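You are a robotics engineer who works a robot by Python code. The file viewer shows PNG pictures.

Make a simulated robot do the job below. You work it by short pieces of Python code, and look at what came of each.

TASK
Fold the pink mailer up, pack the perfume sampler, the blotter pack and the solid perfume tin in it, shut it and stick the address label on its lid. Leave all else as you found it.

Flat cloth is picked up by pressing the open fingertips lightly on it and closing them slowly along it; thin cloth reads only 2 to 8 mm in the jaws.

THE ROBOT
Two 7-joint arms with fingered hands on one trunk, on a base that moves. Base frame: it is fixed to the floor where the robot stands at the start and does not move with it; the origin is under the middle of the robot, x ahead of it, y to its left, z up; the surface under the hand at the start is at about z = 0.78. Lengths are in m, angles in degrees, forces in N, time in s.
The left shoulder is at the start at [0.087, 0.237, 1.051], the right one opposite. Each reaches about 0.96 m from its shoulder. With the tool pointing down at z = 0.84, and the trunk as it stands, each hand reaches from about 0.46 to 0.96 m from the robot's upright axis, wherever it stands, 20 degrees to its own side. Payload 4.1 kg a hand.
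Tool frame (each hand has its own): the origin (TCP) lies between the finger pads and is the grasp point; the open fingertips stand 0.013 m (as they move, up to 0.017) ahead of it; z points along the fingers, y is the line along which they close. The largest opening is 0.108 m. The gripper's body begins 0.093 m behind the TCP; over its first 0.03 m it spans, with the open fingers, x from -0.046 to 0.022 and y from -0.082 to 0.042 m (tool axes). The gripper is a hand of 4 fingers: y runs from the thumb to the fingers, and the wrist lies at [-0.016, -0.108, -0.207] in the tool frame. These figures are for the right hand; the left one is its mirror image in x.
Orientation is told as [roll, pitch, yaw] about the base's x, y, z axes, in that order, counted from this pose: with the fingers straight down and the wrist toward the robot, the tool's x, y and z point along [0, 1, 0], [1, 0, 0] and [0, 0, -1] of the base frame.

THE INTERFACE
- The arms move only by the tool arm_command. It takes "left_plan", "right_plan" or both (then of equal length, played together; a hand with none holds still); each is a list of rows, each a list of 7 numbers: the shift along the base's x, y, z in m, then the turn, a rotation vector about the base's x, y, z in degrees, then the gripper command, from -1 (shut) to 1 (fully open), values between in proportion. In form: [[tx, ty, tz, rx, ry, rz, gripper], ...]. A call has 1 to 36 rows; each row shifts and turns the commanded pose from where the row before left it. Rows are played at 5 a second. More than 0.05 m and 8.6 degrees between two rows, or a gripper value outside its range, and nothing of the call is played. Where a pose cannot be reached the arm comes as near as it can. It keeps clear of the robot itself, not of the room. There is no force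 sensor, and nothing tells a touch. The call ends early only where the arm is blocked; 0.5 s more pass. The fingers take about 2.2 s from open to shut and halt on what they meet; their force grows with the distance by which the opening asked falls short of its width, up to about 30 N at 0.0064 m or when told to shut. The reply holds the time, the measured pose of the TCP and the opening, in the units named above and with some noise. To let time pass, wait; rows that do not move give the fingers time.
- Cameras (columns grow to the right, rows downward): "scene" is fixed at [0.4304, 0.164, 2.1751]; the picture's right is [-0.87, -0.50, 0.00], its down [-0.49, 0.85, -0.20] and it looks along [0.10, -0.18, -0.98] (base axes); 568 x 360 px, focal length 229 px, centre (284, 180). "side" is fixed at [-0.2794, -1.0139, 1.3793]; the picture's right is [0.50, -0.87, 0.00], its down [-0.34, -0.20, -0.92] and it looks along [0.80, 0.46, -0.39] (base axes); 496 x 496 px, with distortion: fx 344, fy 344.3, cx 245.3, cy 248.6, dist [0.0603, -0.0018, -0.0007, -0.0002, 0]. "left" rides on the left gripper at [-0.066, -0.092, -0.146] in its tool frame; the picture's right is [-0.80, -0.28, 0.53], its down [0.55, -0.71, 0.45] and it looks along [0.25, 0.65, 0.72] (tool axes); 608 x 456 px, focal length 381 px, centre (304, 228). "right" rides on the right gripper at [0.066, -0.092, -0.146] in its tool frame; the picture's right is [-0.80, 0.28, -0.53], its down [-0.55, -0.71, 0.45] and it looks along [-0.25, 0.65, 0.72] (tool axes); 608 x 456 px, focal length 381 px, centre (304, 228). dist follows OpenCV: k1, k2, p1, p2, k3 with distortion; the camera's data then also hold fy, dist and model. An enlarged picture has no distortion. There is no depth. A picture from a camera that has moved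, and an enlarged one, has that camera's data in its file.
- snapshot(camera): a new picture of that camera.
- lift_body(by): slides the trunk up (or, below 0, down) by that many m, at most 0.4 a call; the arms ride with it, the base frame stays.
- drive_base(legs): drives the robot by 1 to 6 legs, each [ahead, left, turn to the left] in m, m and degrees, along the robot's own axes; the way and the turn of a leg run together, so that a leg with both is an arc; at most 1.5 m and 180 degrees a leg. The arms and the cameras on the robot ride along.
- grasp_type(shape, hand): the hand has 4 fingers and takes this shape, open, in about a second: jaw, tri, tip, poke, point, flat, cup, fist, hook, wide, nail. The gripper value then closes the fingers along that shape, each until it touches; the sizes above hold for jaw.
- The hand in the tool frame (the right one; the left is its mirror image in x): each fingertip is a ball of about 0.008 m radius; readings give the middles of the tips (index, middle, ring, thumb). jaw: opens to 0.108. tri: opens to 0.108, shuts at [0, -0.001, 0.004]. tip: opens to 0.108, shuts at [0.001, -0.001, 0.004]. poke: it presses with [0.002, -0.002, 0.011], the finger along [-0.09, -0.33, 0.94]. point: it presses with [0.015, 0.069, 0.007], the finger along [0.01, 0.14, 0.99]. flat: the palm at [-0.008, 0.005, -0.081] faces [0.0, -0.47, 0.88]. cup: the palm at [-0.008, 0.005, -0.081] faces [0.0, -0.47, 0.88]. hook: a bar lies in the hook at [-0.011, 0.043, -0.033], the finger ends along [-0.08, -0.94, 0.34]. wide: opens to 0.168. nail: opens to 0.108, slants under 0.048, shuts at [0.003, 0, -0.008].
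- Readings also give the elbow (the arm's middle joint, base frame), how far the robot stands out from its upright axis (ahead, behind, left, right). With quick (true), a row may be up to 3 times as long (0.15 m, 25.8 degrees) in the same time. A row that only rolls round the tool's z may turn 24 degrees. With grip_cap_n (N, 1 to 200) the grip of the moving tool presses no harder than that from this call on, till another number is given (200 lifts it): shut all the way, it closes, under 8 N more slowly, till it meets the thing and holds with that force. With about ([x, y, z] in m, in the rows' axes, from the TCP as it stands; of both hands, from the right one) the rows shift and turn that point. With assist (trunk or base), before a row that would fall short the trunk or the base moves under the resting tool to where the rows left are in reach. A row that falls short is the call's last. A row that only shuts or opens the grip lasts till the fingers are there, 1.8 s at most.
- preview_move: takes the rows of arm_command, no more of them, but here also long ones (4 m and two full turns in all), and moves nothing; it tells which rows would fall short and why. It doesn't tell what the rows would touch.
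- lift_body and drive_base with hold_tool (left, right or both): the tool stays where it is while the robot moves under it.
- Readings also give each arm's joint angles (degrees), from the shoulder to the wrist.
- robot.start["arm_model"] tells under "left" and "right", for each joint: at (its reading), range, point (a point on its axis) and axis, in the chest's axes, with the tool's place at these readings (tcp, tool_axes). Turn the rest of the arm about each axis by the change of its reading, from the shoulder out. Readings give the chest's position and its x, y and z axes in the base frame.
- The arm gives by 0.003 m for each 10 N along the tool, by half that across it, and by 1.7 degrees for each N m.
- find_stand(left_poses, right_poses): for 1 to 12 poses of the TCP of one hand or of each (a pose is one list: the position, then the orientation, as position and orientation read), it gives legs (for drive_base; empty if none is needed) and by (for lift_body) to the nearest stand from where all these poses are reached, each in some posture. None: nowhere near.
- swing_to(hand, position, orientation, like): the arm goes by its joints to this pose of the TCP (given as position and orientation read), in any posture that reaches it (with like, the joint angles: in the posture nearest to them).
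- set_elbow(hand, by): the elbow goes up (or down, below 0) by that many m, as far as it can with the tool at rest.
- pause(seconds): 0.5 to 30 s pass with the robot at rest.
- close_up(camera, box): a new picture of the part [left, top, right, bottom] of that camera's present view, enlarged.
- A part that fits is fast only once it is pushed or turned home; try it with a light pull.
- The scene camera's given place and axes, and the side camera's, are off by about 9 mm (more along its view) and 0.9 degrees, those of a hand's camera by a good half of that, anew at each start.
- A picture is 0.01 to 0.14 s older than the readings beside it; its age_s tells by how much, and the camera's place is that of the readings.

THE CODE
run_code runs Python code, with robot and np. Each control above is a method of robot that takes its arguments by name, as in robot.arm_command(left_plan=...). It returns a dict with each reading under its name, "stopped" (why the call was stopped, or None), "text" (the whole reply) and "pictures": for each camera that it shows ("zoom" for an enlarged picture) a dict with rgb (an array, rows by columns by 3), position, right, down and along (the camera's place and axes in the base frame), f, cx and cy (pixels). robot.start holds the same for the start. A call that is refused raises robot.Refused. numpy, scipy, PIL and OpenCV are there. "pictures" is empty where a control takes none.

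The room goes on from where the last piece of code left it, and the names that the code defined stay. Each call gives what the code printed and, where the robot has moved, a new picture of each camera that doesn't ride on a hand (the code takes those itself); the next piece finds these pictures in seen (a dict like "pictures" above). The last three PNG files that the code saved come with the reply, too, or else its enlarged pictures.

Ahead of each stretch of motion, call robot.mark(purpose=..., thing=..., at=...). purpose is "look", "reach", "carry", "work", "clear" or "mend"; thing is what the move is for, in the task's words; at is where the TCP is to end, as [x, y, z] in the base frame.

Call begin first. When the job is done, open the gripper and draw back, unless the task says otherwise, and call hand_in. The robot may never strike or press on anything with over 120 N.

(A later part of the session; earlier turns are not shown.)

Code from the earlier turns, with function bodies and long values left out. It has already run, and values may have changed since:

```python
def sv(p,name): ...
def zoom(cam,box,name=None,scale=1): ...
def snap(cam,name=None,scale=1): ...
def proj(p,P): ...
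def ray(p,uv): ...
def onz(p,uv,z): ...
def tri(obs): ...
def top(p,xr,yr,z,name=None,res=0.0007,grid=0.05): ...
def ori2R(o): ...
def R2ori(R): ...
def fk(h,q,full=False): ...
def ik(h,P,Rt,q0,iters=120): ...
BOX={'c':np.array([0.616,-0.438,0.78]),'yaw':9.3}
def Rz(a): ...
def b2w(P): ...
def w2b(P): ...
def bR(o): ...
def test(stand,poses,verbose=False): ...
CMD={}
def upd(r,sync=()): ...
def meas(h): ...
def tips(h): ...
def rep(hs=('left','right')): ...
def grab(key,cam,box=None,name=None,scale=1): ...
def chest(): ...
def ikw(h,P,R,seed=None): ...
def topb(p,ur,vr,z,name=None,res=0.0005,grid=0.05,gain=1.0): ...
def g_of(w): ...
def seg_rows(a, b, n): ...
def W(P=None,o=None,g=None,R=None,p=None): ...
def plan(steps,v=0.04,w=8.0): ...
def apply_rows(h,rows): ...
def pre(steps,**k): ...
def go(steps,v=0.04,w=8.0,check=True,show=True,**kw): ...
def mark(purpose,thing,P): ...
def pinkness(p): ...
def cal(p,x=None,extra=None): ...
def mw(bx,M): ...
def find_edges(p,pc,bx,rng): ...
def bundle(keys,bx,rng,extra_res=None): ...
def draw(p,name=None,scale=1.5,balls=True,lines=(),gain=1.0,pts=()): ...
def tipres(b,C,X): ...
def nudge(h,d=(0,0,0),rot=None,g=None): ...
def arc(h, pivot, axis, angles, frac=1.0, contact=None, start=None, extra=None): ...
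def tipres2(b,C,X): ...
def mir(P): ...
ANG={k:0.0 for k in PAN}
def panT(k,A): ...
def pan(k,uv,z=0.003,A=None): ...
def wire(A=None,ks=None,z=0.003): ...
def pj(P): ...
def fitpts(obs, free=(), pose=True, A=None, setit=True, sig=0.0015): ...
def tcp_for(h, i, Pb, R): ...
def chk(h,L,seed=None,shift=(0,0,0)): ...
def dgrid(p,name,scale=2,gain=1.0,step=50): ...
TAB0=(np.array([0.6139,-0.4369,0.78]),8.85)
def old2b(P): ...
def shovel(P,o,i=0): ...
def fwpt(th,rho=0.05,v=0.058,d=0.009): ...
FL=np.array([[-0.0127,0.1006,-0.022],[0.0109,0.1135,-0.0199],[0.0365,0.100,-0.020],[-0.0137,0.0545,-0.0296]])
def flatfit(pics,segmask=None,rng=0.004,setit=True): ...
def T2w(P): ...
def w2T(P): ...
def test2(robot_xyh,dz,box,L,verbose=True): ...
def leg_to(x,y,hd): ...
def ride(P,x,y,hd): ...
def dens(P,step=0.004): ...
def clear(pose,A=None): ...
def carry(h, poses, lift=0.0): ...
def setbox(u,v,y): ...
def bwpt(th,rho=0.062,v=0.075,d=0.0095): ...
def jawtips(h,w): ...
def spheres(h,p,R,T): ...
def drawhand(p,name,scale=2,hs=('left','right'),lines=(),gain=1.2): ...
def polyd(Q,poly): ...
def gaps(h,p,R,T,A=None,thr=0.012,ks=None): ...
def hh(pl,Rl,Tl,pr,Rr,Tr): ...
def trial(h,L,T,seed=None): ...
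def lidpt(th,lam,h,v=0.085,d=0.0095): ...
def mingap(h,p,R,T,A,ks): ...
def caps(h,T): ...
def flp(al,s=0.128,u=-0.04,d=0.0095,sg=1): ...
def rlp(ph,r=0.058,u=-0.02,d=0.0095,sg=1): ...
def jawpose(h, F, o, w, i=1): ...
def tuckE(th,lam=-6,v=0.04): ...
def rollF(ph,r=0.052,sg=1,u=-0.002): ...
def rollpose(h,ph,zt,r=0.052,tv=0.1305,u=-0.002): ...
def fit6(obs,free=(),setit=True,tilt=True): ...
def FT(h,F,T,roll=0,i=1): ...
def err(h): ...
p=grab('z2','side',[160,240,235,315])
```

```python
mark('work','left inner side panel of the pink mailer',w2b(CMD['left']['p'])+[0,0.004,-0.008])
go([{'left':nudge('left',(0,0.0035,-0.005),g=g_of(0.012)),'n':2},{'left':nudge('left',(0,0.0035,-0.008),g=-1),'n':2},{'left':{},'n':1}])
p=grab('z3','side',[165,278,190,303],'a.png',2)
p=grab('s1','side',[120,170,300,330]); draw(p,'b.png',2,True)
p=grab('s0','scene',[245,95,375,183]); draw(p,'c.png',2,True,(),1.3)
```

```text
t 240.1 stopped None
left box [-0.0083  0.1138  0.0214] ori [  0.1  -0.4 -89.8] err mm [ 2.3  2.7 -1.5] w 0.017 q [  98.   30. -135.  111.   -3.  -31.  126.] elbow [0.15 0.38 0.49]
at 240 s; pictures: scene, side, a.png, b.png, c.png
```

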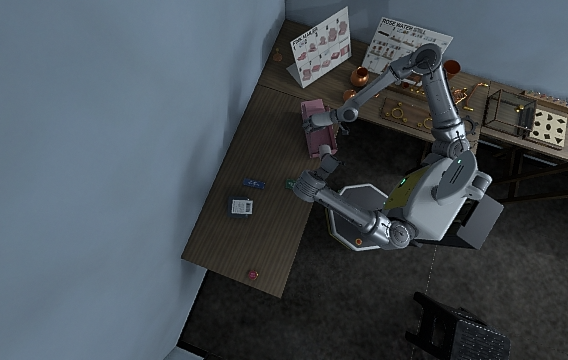

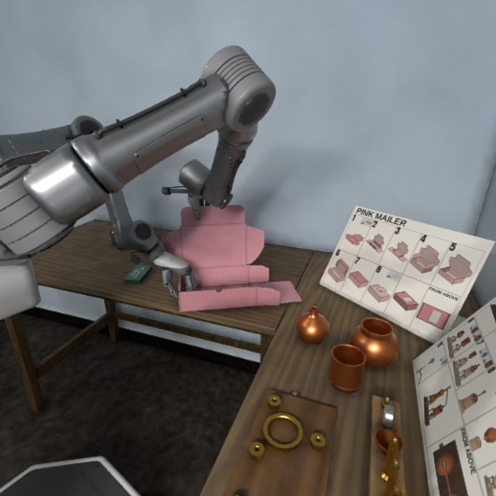

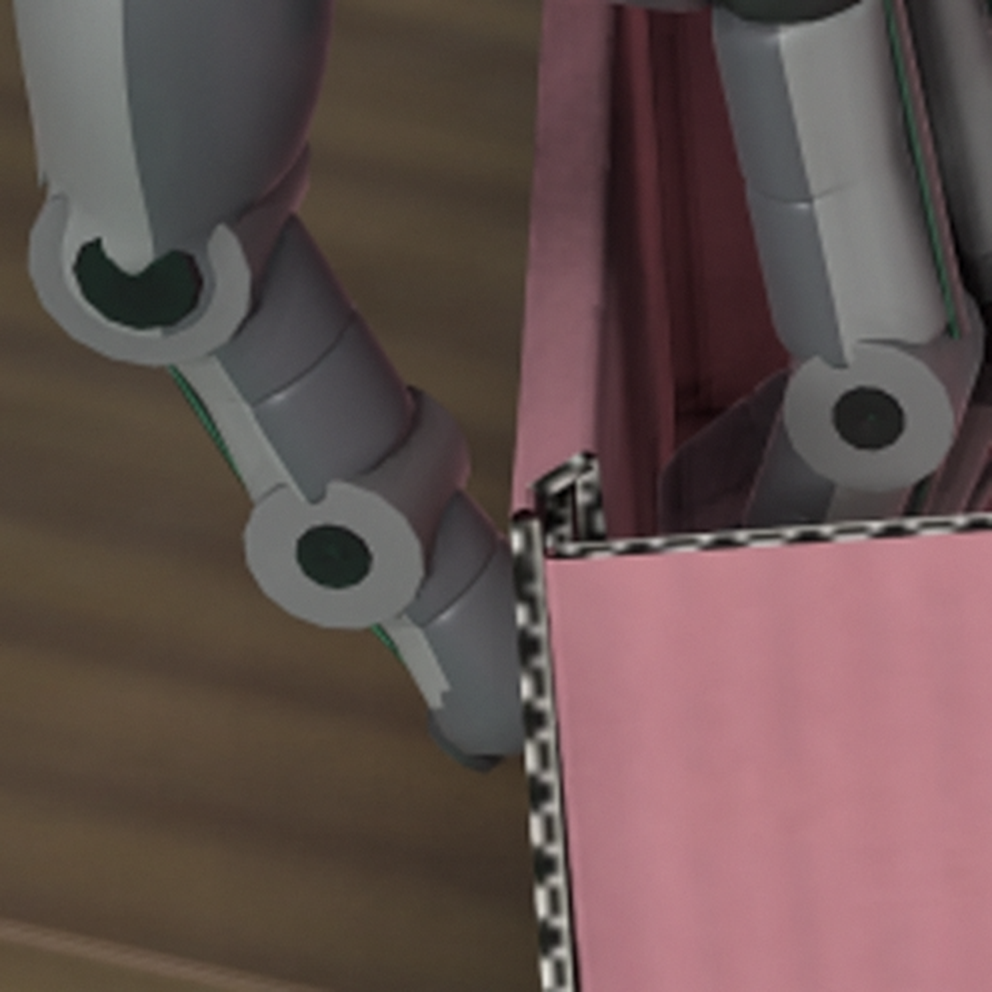

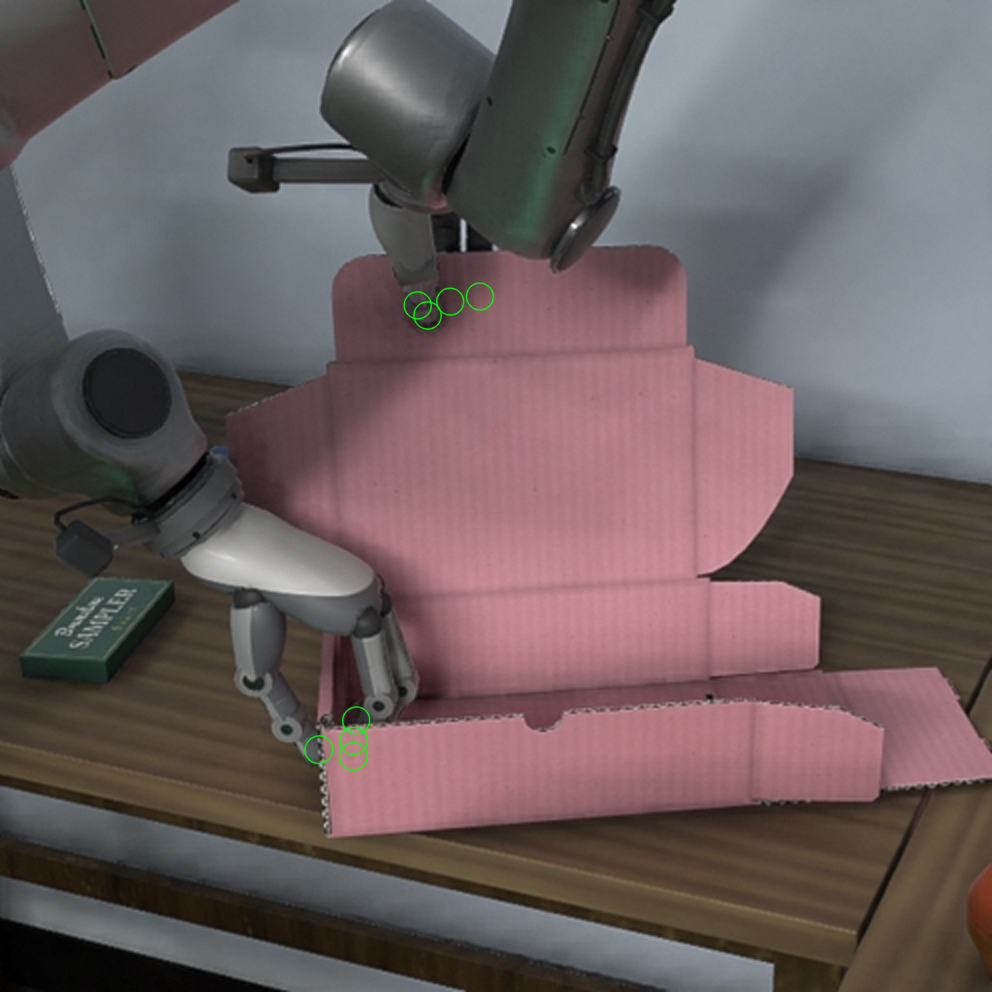

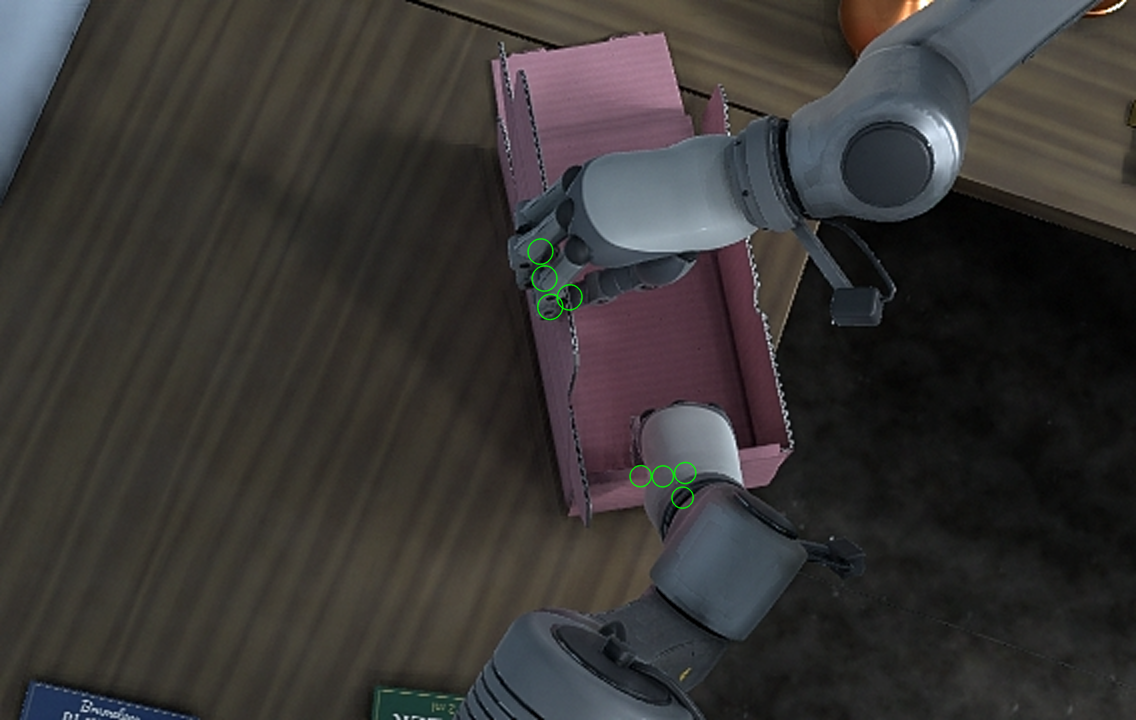

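```python
FR=FL*[-1,1,1]
def shR(P,o,i=1): return np.array(P)-ori2R(o)@FR[i]
P0=w2b(CMD['right']['p']); oP=[0,30,28]; Pp=shR([-0.064,0.10,0.135],oP)
Rw=[(P0+[0,0,0.004],[0,-20,-2],g_of(0.03)),(P0+[-0.004,0,0.065],[0,-12,2],g_of(0.05)),([0.0,0.04,0.31],[0,5,12],g_of(0.08)),([-0.11,0.05,0.24],[0,20,22],1.0),(Pp,oP,1.0)]
trial('right',[(P,o,{}) for P,o,g in Rw[1:]],jawtips('right',0.06))
pl,Rl=meas('left'); print(hh(pl,Rl,jawtips('left',0.012),b2w(Pp),bR(oP),FR),hh(pl,Rl,jawtips('left',0.012),b2w(shR([-0.06,0.11,0.082],oP)),bR(oP),FR))
steps=[{'right':W(*Rw[0]),'n':3}]+[{'right':W(*w_)} for w_ in Rw[1:]]
if pre(steps):
    mark('reach','top of the left side wall of the pink mailer',Pp); go(steps,grip_cap_n=200)
    upd(robot.grasp_type(shape='flat',hand='right')); rep()
    p=grab('s1','side',[120,170,300,330]); draw(p,'b.png',2,True)
    p=grab('s0','scene',[245,95,375,183]); draw(p,'a.png',2,True,(),1.3)
    p=grab('r','right'); draw(p,'c.png',1.5,True,(),1.2); p=grab('l','left')
```

```text
[0.093 0.048 0.316] [  0 -12   2] q [ 96  56 -89 117  59 -39  57] mg 26 el [-0.37 -0.1   0.53] {}
[0.   0.04 0.31] [ 0  5 12] q [ 89  61 -72 121  88 -59  28] mg 23 el [-0.41 -0.11  0.51] {}
[-0.11  0.05  0.24] [ 0 20 22] q [ 85  66 -75 132  91 -67  20] mg 12 el [-0.44 -0.12  0.5 ] {}
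[-0.165  0.059  0.175] [ 0 30 28] q [ 82  64 -82 137  85 -72  20] mg 6 el [-0.44 -0.12  0.47] {}
palm-f1 29 f0-f2 19
15 rows; every row is in reach
t 243.9 stopped None
right box [-0.164   0.0554  0.1755] ori [ 0.3 30.  28.1] err mm [ 0.7 -3.4  1. ] w 0.1052 q [ 127.   48. -147.  117.  -51.   26.  155.] elbow [-0.34 -0.01  0.68]
t 244.8 stopped None
left box [-0.0084  0.1116  0.0231] ori [  0.2  -0.5 -89.8] err mm [2.3 0.6 0.2] w 0.013 q [  99.   30. -135.  112.   -3.  -31.  126.] elbow [0.15 0.38 0.49]
right box [-0.1641  0.0553  0.1751] ori [ 0.1 30.  28. ] err mm [ 0.6 -3.5  0.6] w 0.0 q [ 127.   48. -147.  117.  -51.   26.  155.] elbow [-0.34 -0.01  0.68]
at 245 s; pictures: scene, side, b.png, a.png, c.png
```

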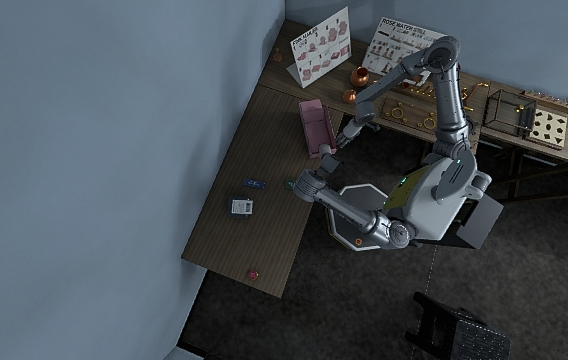

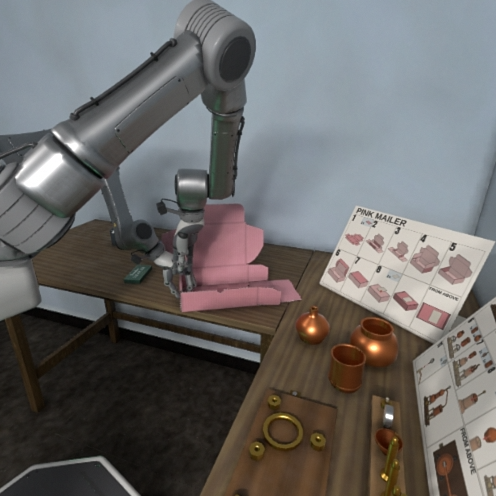

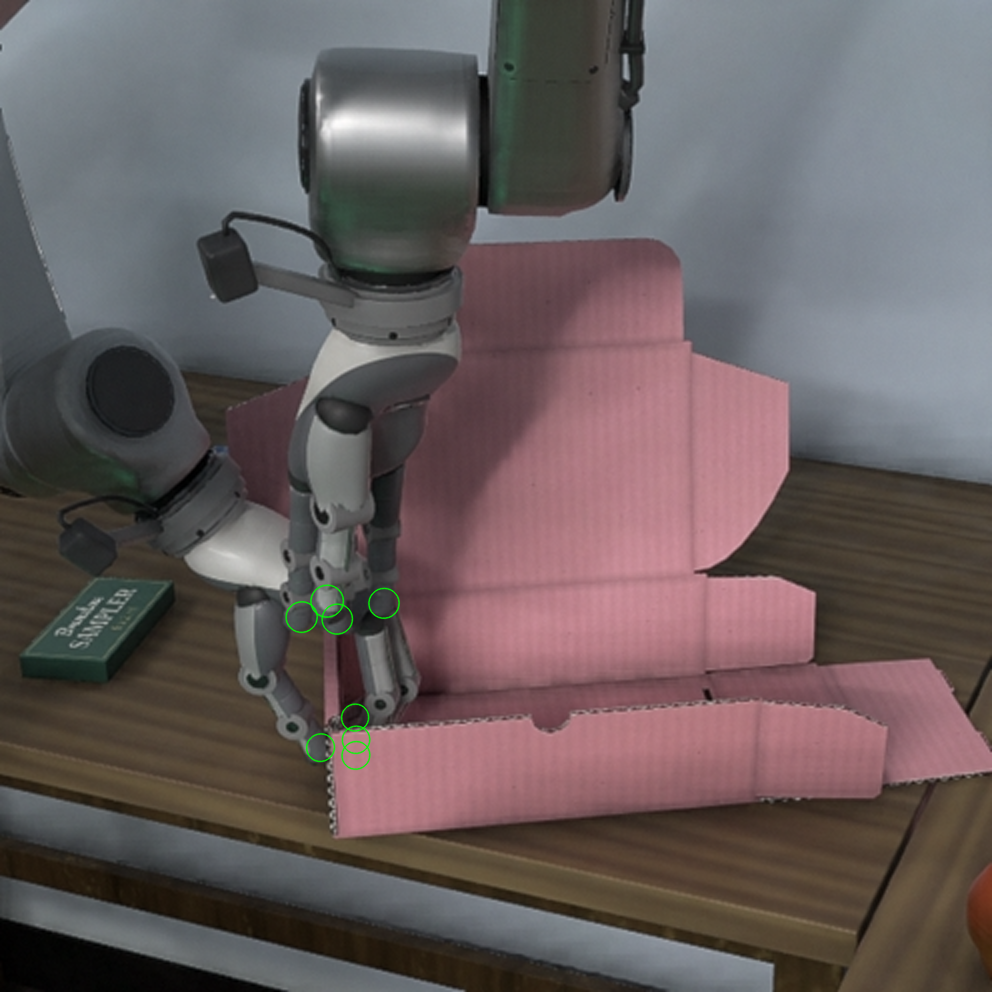

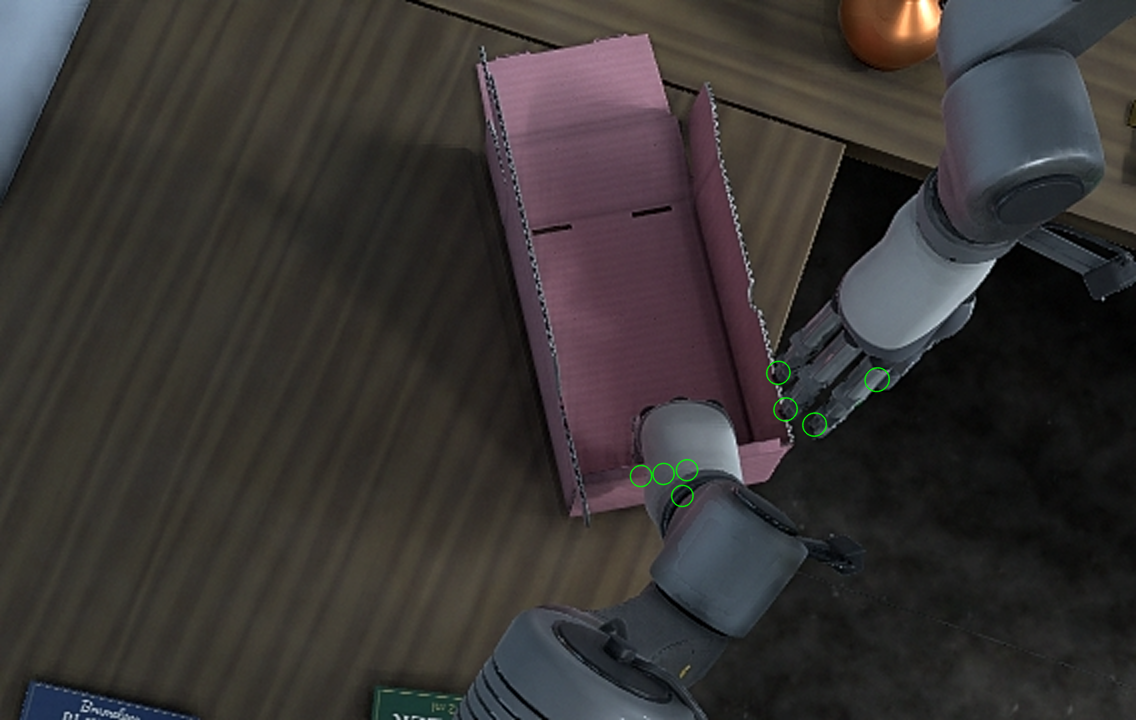

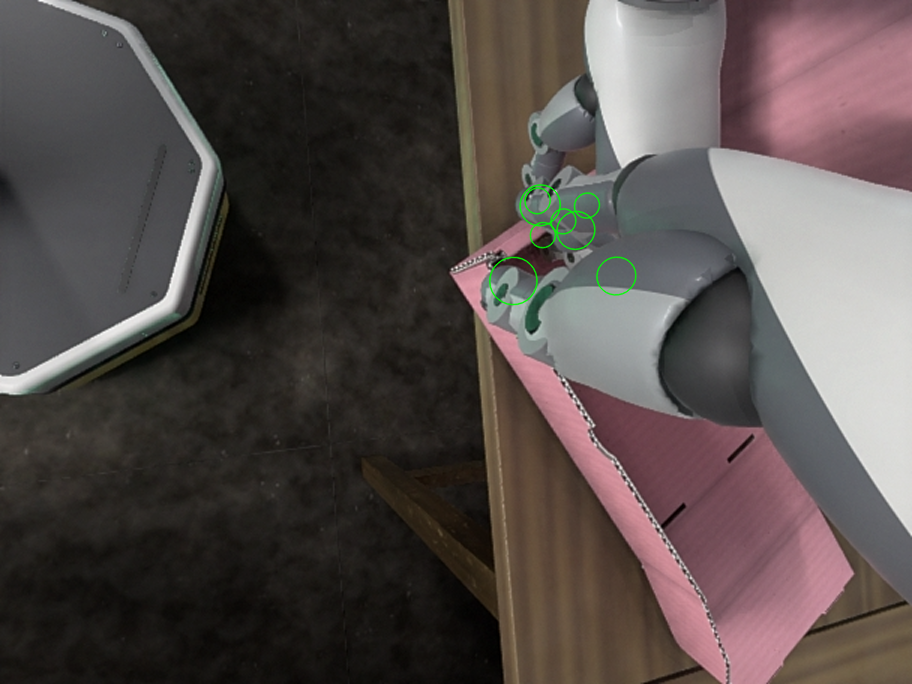

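```python
obs=[('s1','dustL',(0.2705,0.1732),0.003,(226,409),2),('s1','dustR',(0.2705,-0.1732),0.003,(789,384),2),('s1','lid',(0.2993,-0.1112),0.003,(691,342),2),('s1','inR',(0.0716,-0.2703),0.003,(930,659),2),('s1','beR',(0.131,-0.1918),0.003,(815,594),2),('s1','back',(0.1492,-0.119),0.003,(706,574),2),('s1','front',(-0.1488,0.0105),0.0015,(531,717),2),('s1','front',(-0.1488,-0.0105),0.0015,(571,714),2),('s1','floor',(-0.0766,0.119),0.0,(338,837),2),('s1','feR',(-0.131,-0.1918),0.0,(887,727),2),
('s0','inR',(-0.0716,-0.2703),0.003,(647,35),2),('s0','inR',(0.0716,-0.2703),0.003,(477,66),2),('s0','dustR',(0.2705,-0.1732),0.0015,(483,47),2),('s0','front',(-0.1488,0.119),0.0015,(792,442),2),('s0','feR',(-0.131,-0.1918),0.0015,(708,84),2),('s0','dustL',(0.216,0.1732),0.0015,(587,526),2),('s0','floor',(-0.041,-0.1155),0.003,(652,211),2),('s0','floor',(0.025,-0.1155),0.003,(571,227),2),('s0','sideL',(0.0785,0.12),0.0,(570,516),2),
('r','inR',(0.0716,-0.2703),0.003,(853,573),1.5),('r','floor',(0.041,-0.1155),0.003,(741,449),1.5),('r','floor',(-0.025,-0.1155),0.003,(685,505),1.5),('r','sideL',(-0.0785,0.12),0.0,(450,272),1.5)]
x=fit6(obs,free=('back','lid','front','feR')); rep(); print(np.round([w2b(t) for t in tips('left')],4)); print(np.round([w2b(t) for t in tips('right')],4)); print('boxT',w2T(BOX['c']),BOX['yaw']-TAB0[1],'edge',[np.round(w2b(T2w([-0.181,v])),3) for v in(0.0,0.1,0.2)])
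ANG.update(sideL=90,spineL=62,inL=118)
p=grab('z3','side',[152,262,187,297]); draw(p,'a.png',2,True,wire(ks=['sideL','spineL','front']))
p=grab('z4','right',[280,110,410,230]); draw(p,'b.png',2,True,wire(ks=['sideL','spineL','front']))
```

```text
shift mm [ 9.7 -8.   2.4] yaw 5.83 roll 0.77 pitch -0.05 {'back': 86.7, 'lid': -4.9, 'front': 84.5, 'feR': -9.7} rms 0.7 max 1.5 at 12
t 244.8 stopped None
left box [-0.0058  0.1209  0.0231] ori [  0.2  -0.5 -95.6] err mm [2.3 0.3 0.2] w 0.013 q [  99.   30. -135.  112.   -3.  -31.  126.] elbow [0.18 0.37 0.49]
right box [-0.1665  0.0807  0.1751] ori [ 0.1 30.  22.2] err mm [ 0.3 -3.5  0.6] w 0.0 q [ 127.   48. -147.  117.  -51.   26.  155.] elbow [-0.35  0.03  0.68]
[[-0.0158  0.1063  0.0202]
 [ 0.0024  0.1058  0.0201]
 [ 0.0207  0.1057  0.0248]
 [-0.0072  0.1264  0.0224]]
[[-0.0807  0.1279  0.1445]
 [-0.0665  0.11    0.1346]
 [-0.0657  0.0848  0.1415]
 [-0.1216  0.1132  0.1725]]
boxT [-0.0778  0.0118  0.    ] 31.95547544622299 edge [array([-0.094,  0.045,  0.   ]), array([-0.041,  0.129,  0.   ]), array([0.012, 0.214, 0.   ])]
at 245 s; pictures: a.png, b.png
```

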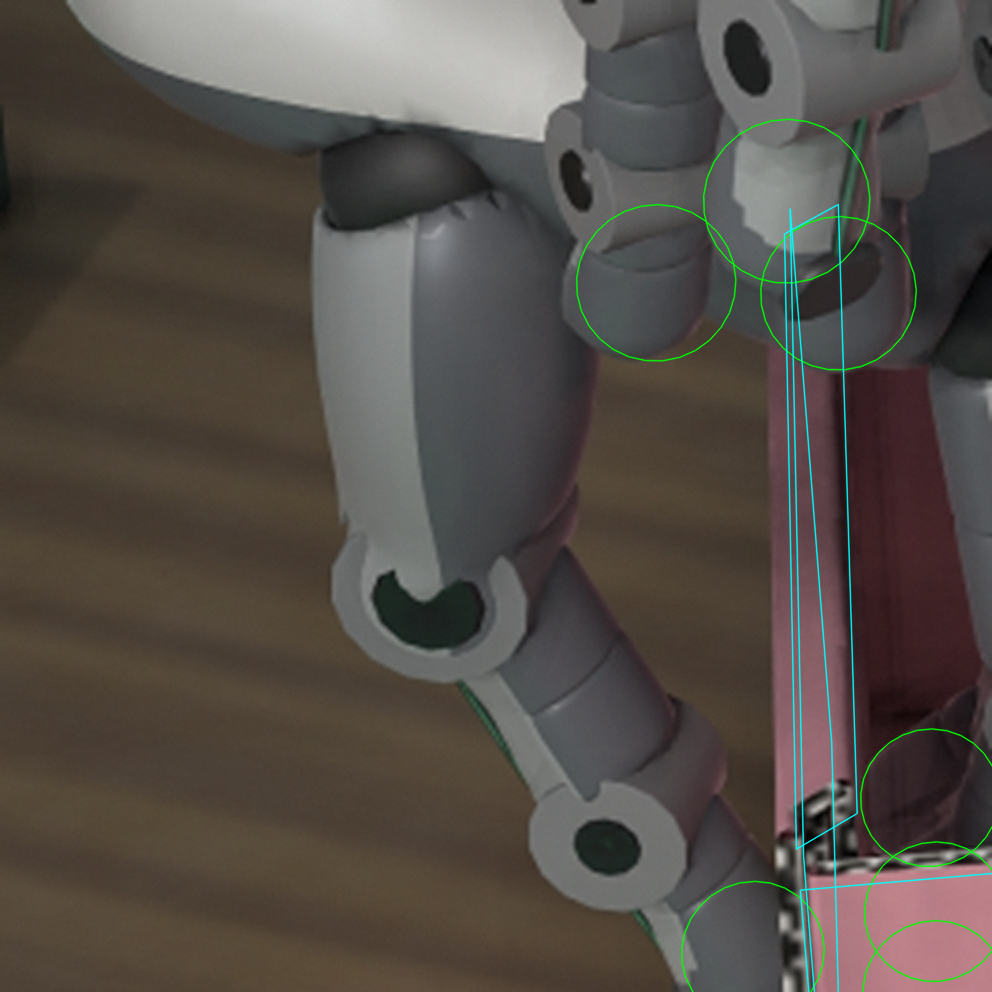

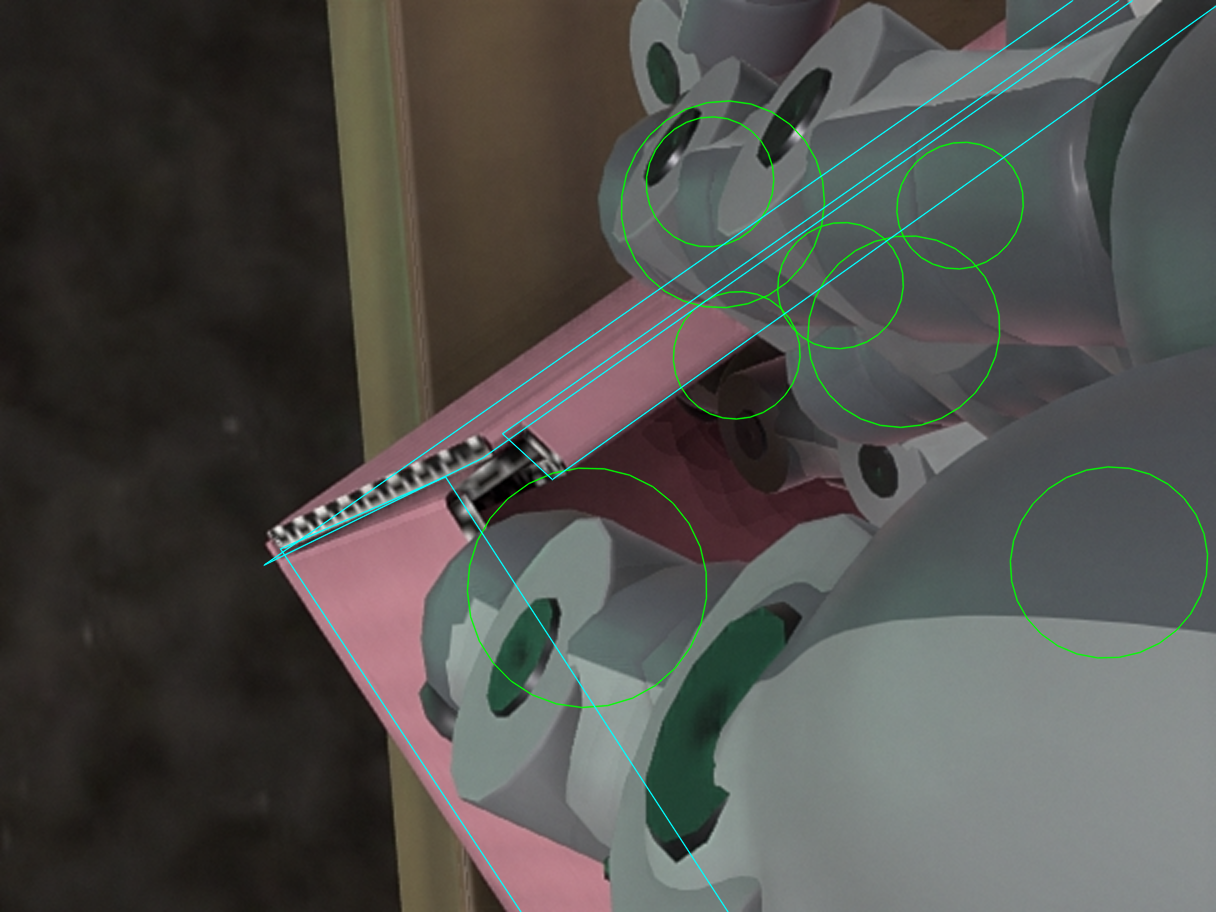

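```python
d=np.array([-0.056,0.1152,0.096])-w2b(tips('right')[1])
mark('work','top of the left side wall of the pink mailer',w2b(CMD['right']['p'])+d+[0,0,-0.014])
go([{'right':nudge('right',d),'n':3}]); print(np.round([w2b(t) for t in tips('right')],4))
p=grab('z3','side',[152,267,187,302]); draw(p,'a.png',2,True,wire(ks=['sideL','spineL','front']))
```

```text
t 246.6 stopped None
right box [-0.1548  0.0884  0.1353] ori [ 0.1 30.  22.2] err mm [ 1.4 -1.  -0.6] w 0.0 q [ 123.   43. -148.  115.  -52.   21.  157.] elbow [-0.32  0.03  0.65]
[[-0.07    0.1368  0.1038]
 [-0.0498  0.1196  0.0956]
 [-0.0449  0.0958  0.1044]
 [-0.1032  0.1248  0.1349]]
at 247 s; pictures: scene, side, a.png
```

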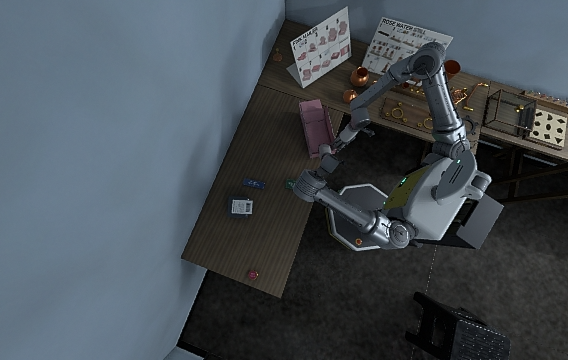

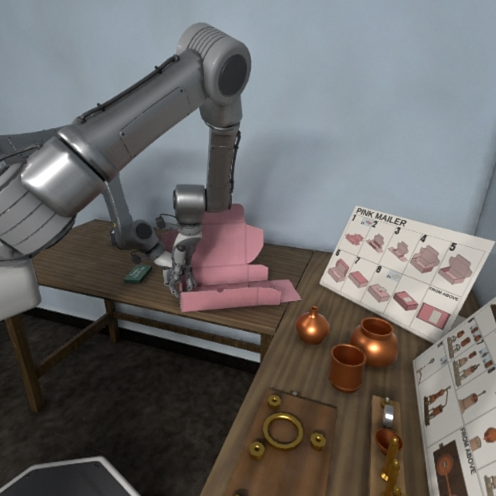

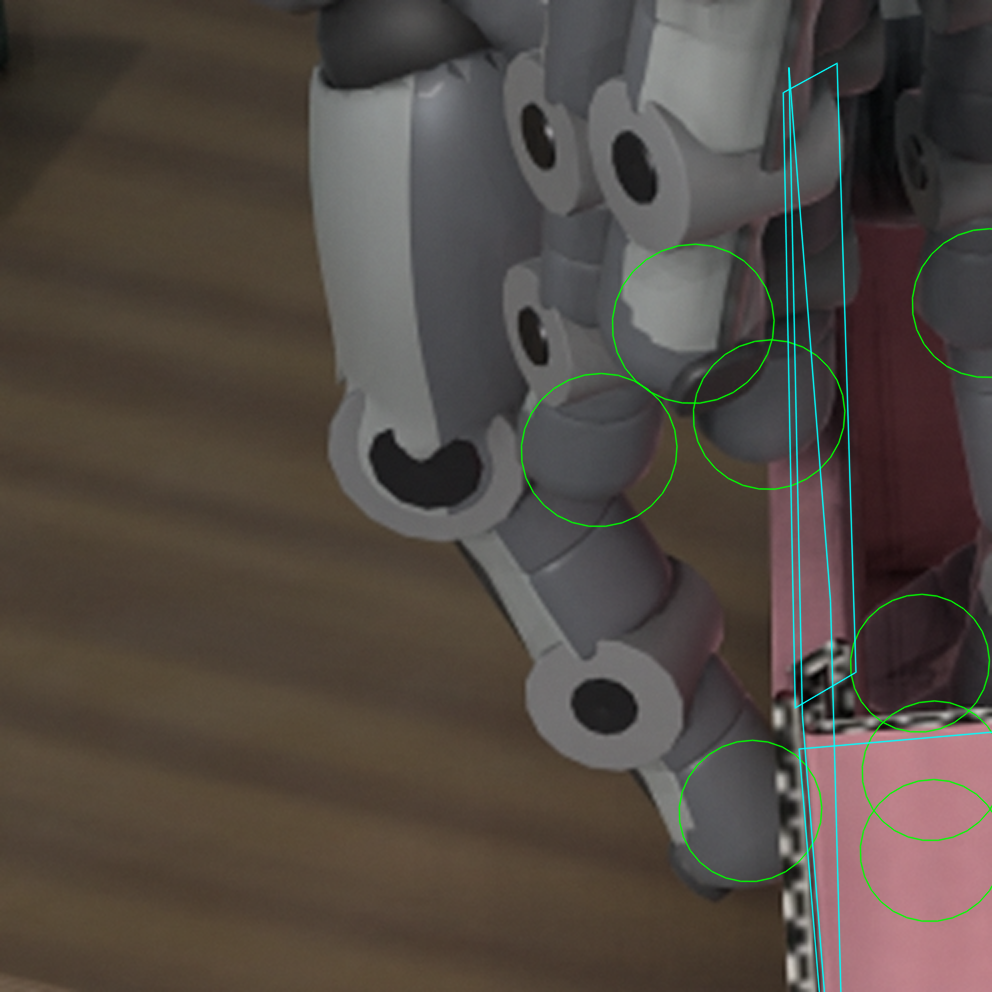

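```python
go([{'right':nudge('right',(-0.005,-0.0042,-0.003)),'n':1},{'right':nudge('right',(-0.005,-0.0042,-0.016)),'n':4}]); print(np.round([w2b(t) for t in tips('right')],4)); rep(('left',))
p=grab('z3','side',[152,267,187,302]); draw(p,'a.png',2,False,wire(ks=['sideL','spineL','front']))
p=grab('z5','side',[170,278,190,298],'b.png',2)
```

```text
t 248.1 stopped None
right box [-0.1608  0.0842  0.1201] ori [ 0.1 29.3 22.3] err mm [ 0.4 -1.   0.2] w 0.0 q [ 121.   43. -147.  114.  -56.   20.  160.] elbow [-0.31  0.02  0.64]
[[-0.0757  0.1328  0.0898]
 [-0.0542  0.1165  0.0814]
 [-0.0506  0.0919  0.0905]
 [-0.1093  0.1207  0.1205]]
t 248.1 stopped None
left box [-0.0056  0.1218  0.0212] ori [  0.2  -0.5 -95.6] err mm [ 2.6  1.2 -1.7] w 0.0127 q [  99.   30. -135.  111.   -3.  -31.  126.] elbow [0.18 0.37 0.48]
at 248 s; pictures: scene, side, a.png, b.png
```

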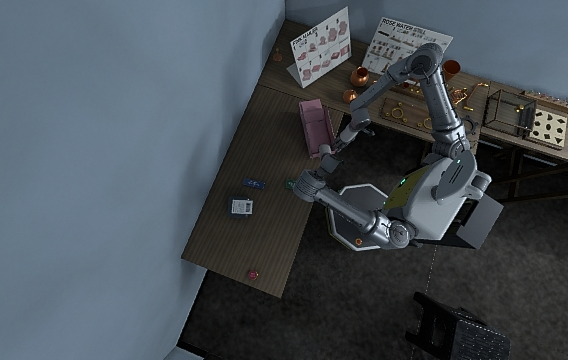

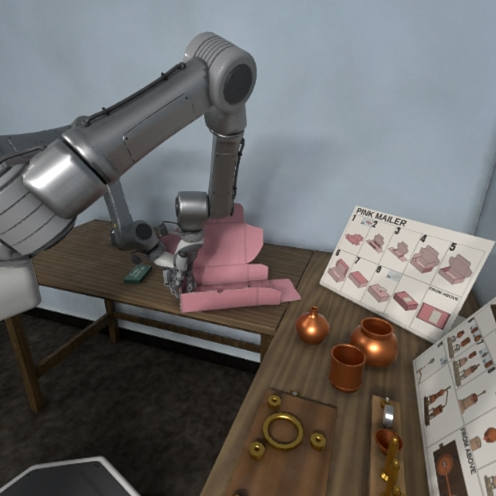

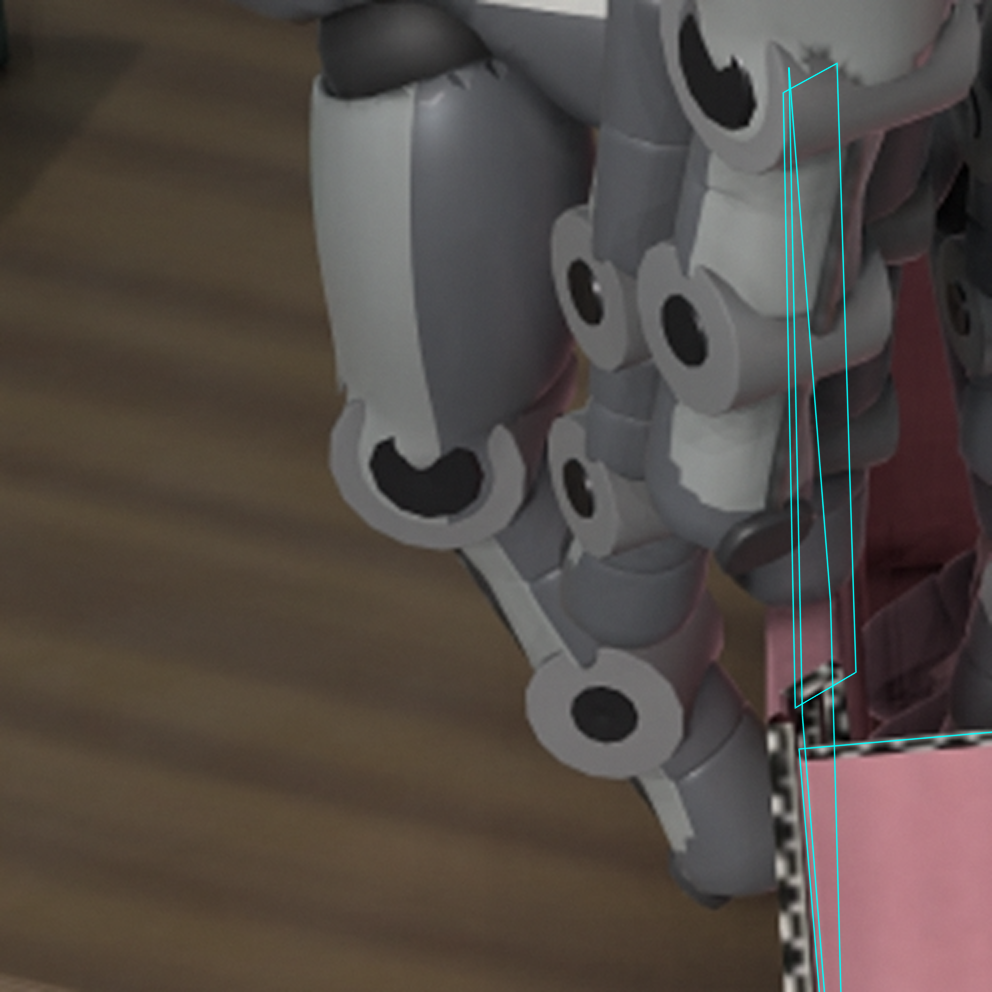

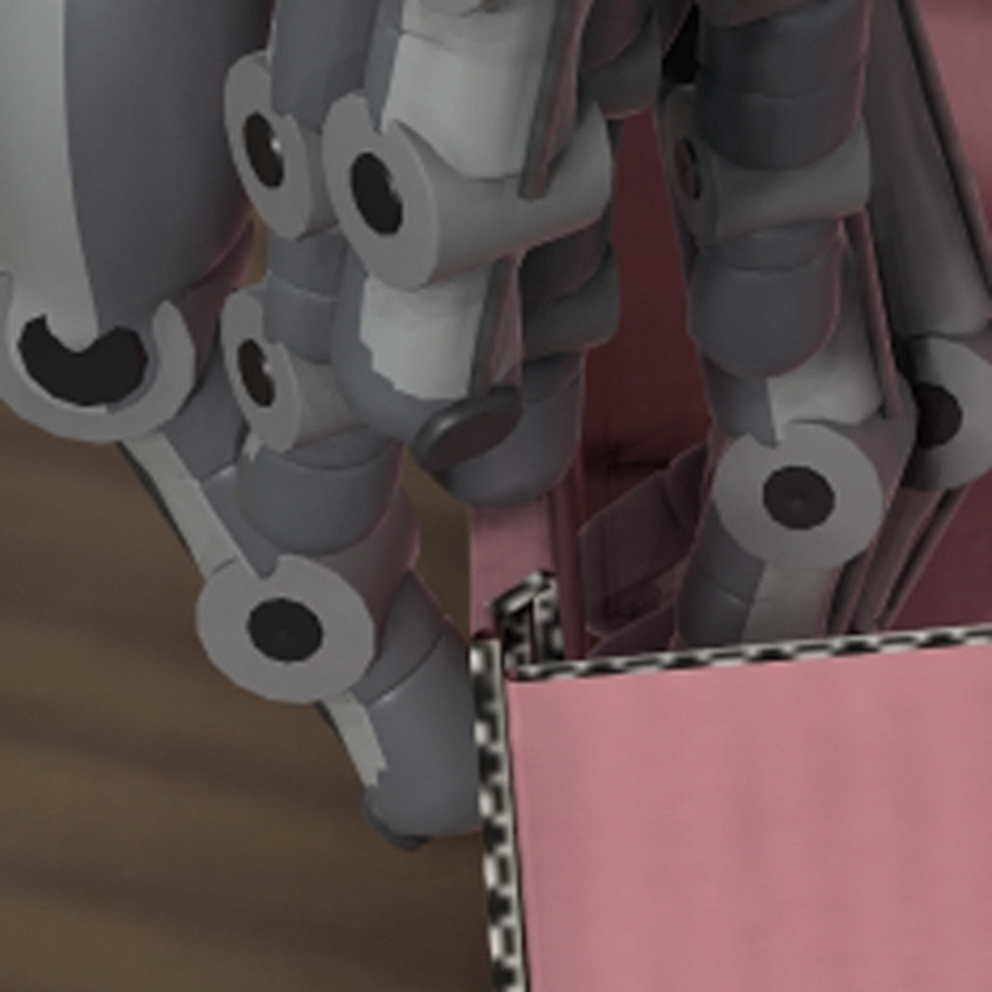

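```python
go([{'left':W(g=-1),'right':nudge('right',(0,-0.0008,-0.008)),'n':4}],grip_cap_n=15); print(np.round([w2b(t) for t in tips('right')],4))
p=grab('z5','side',[170,278,190,298],'b.png',2)
p=grab('z4','right',[280,110,410,230],'a.png',1.5)
```

```text
t 249.4 stopped None
left box [-0.0055  0.1218  0.0213] ori [  0.3  -0.5 -95.5] err mm [ 2.7  1.2 -1.6] w 0.0108 q [  99.   30. -135.  111.   -3.  -31.  126.] elbow [0.18 0.37 0.48]
right box [-0.1591  0.086   0.1137] ori [ 0.1 28.1 22.7] err mm [2.1 1.6 1.8] w 0.0 q [ 120.   43. -147.  114.  -56.   18.  159.] elbow [-0.32  0.02  0.64]
[[-0.0738  0.1355  0.0854]
 [-0.0512  0.1206  0.0799]
 [-0.0484  0.0947  0.0863]
 [-0.1079  0.1229  0.1153]]
at 249 s; pictures: scene, side, b.png, a.png
```

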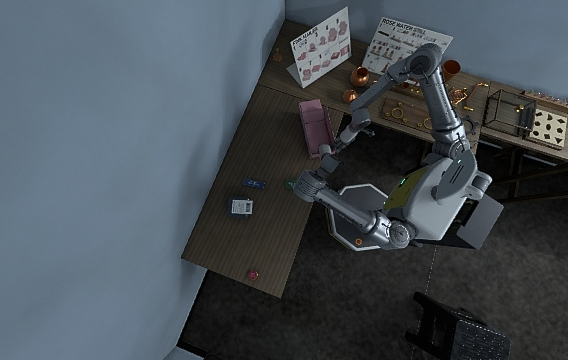

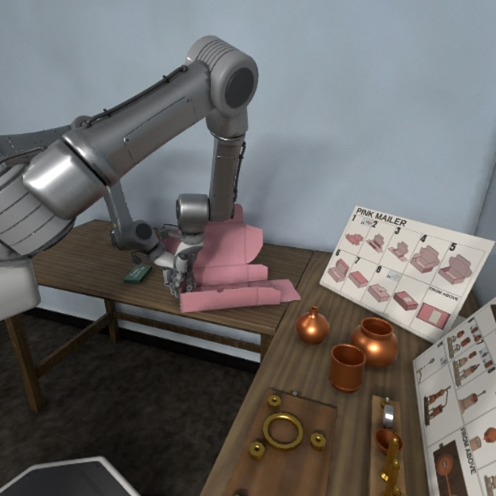

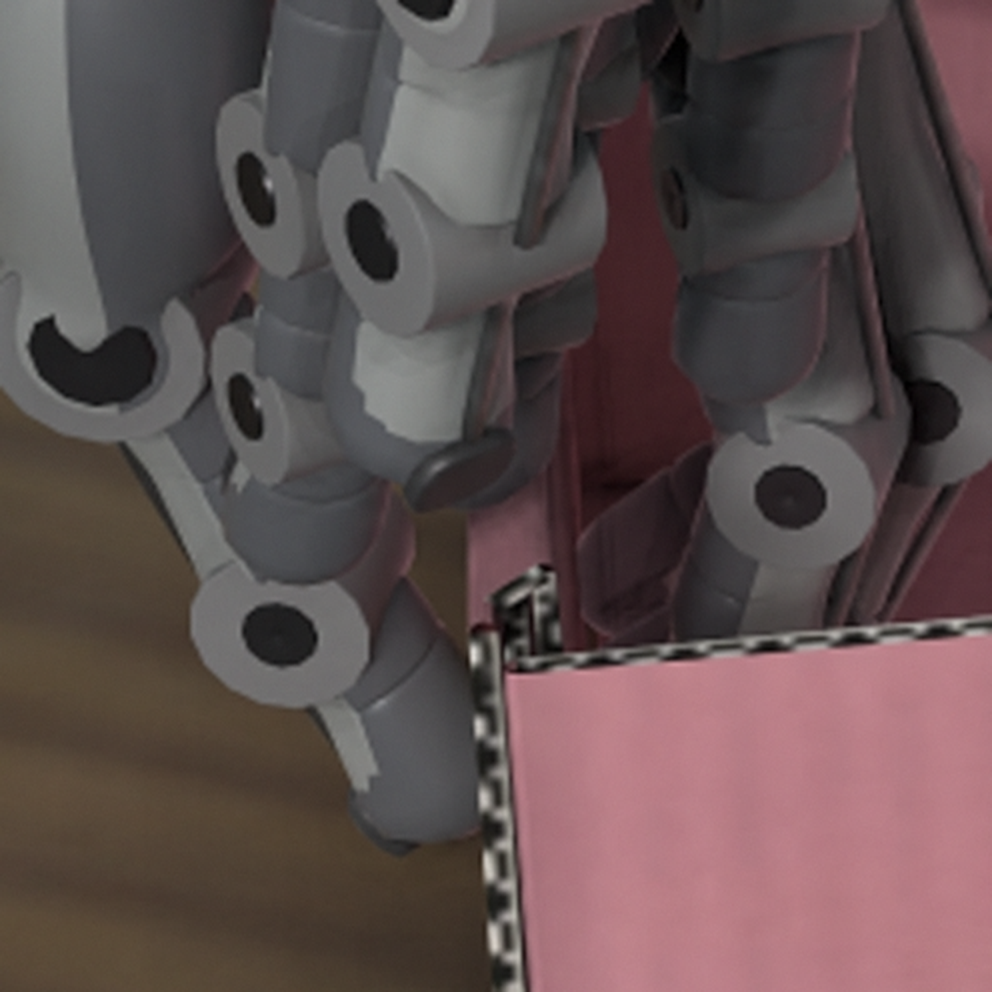

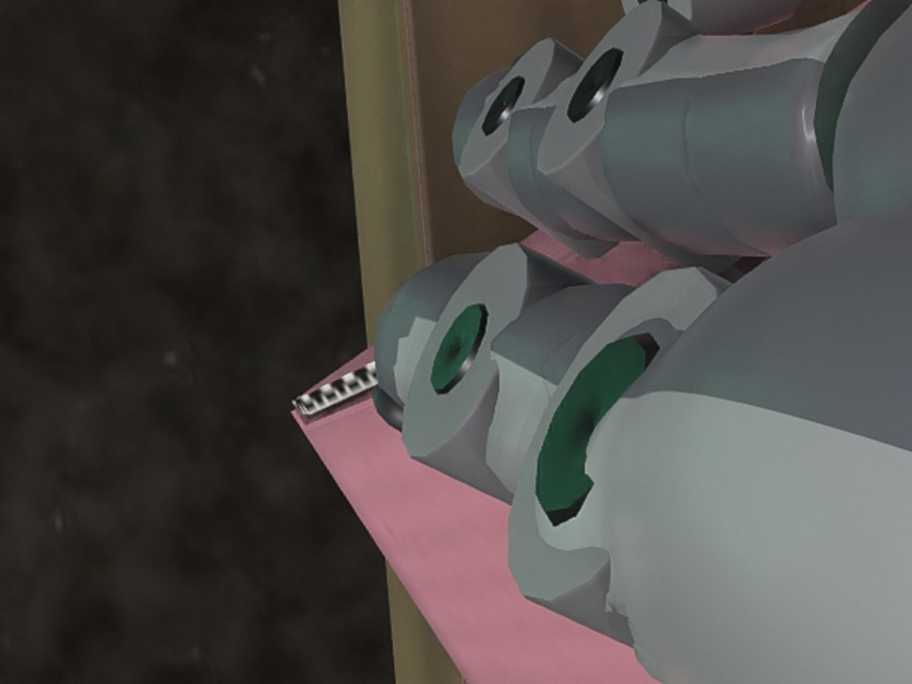

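```python
go([{'right':nudge('right',(-0.002,-0.002,0.011)),'n':1},{'right':nudge('right',(-0.003,-0.0052,0.011)),'n':1},{'right':nudge('right',(-0.005,-0.0062,-0.003)),'n':4}]); print(np.round([w2b(t) for t in tips('right')],4)); rep(('left',))
p=grab('z5','side',[170,278,190,298],'b.png',2)
```

```text
t 251.1 stopped None
right box [-0.1656  0.0781  0.1077] ori [ 0.2 29.8 22.2] err mm [ 0.6 -0.1 -1.2] w 0.0 q [ 119.   43. -148.  114.  -57.   20.  160.] elbow [-0.31  0.01  0.63]
[[-0.0805  0.128   0.0767]
 [-0.0606  0.1081  0.0691]
 [-0.0556  0.0855  0.0771]
 [-0.114   0.1145  0.1075]]
t 251.1 stopped None
left box [-0.006   0.1221  0.0232] ori [  0.2  -0.5 -95.6] err mm [2.2 1.5 0.3] w 0.0104 q [  99.   30. -135.  112.   -3.  -31.  126.] elbow [0.19 0.37 0.49]
at 251 s; pictures: scene, side, b.png
```

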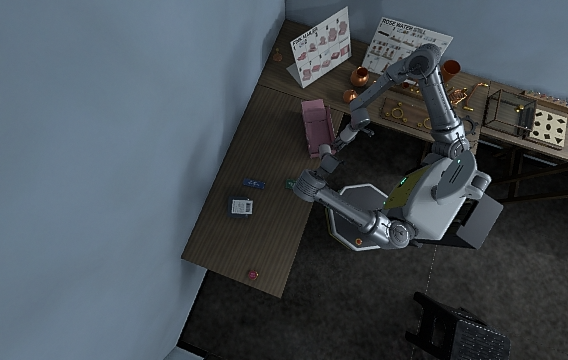

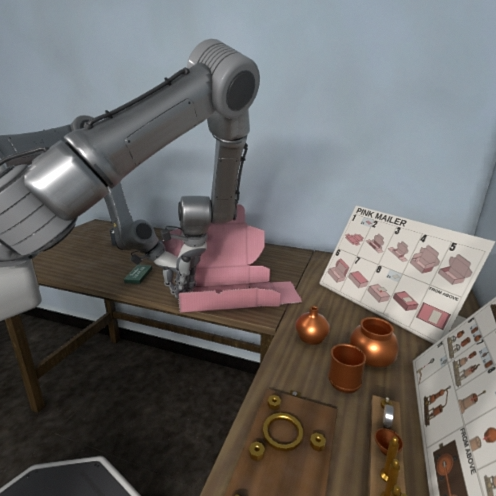

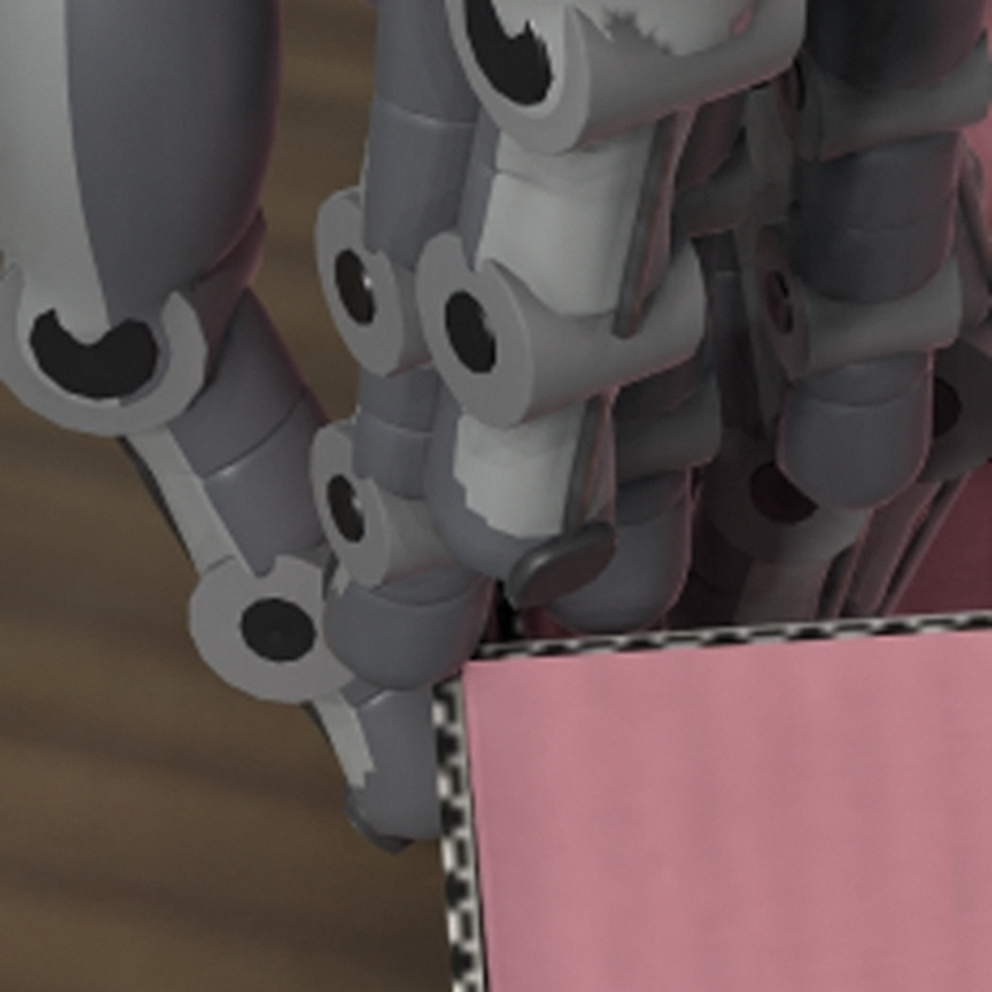

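```python
mark('mend','top of the left side wall of the pink mailer',w2b(CMD['right']['p'])+[-0.01,-0.005,0.055])
go([{'right':nudge('right',(-0.002,-0.003,0.02)),'n':1},{'right':nudge('right',(-0.015,-0.008,0.06)),'n':2}])
p=grab('s1','side',[120,170,300,330]); draw(p,'b.png',2,True,wire(ks=['front','floor','inR','dustR','lid']))
p=grab('s0','scene',[245,95,375,183]); draw(p,'a.png',2,True,wire(ks=['front','floor','inR','dustR','lid']),1.3)
p=grab('z5','side',[170,278,190,298],'c.png',2)
```

```text
t 252.2 stopped None
right box [-0.1816  0.0692  0.1691] ori [ 0.2 29.9 22.1] err mm [-0.3 -1.   0.2] w 0.0 q [ 126.   52. -147.  117.  -54.   27.  155.] elbow [-0.37  0.02  0.66]
at 252 s; pictures: scene, side, b.png, a.png, c.png
```

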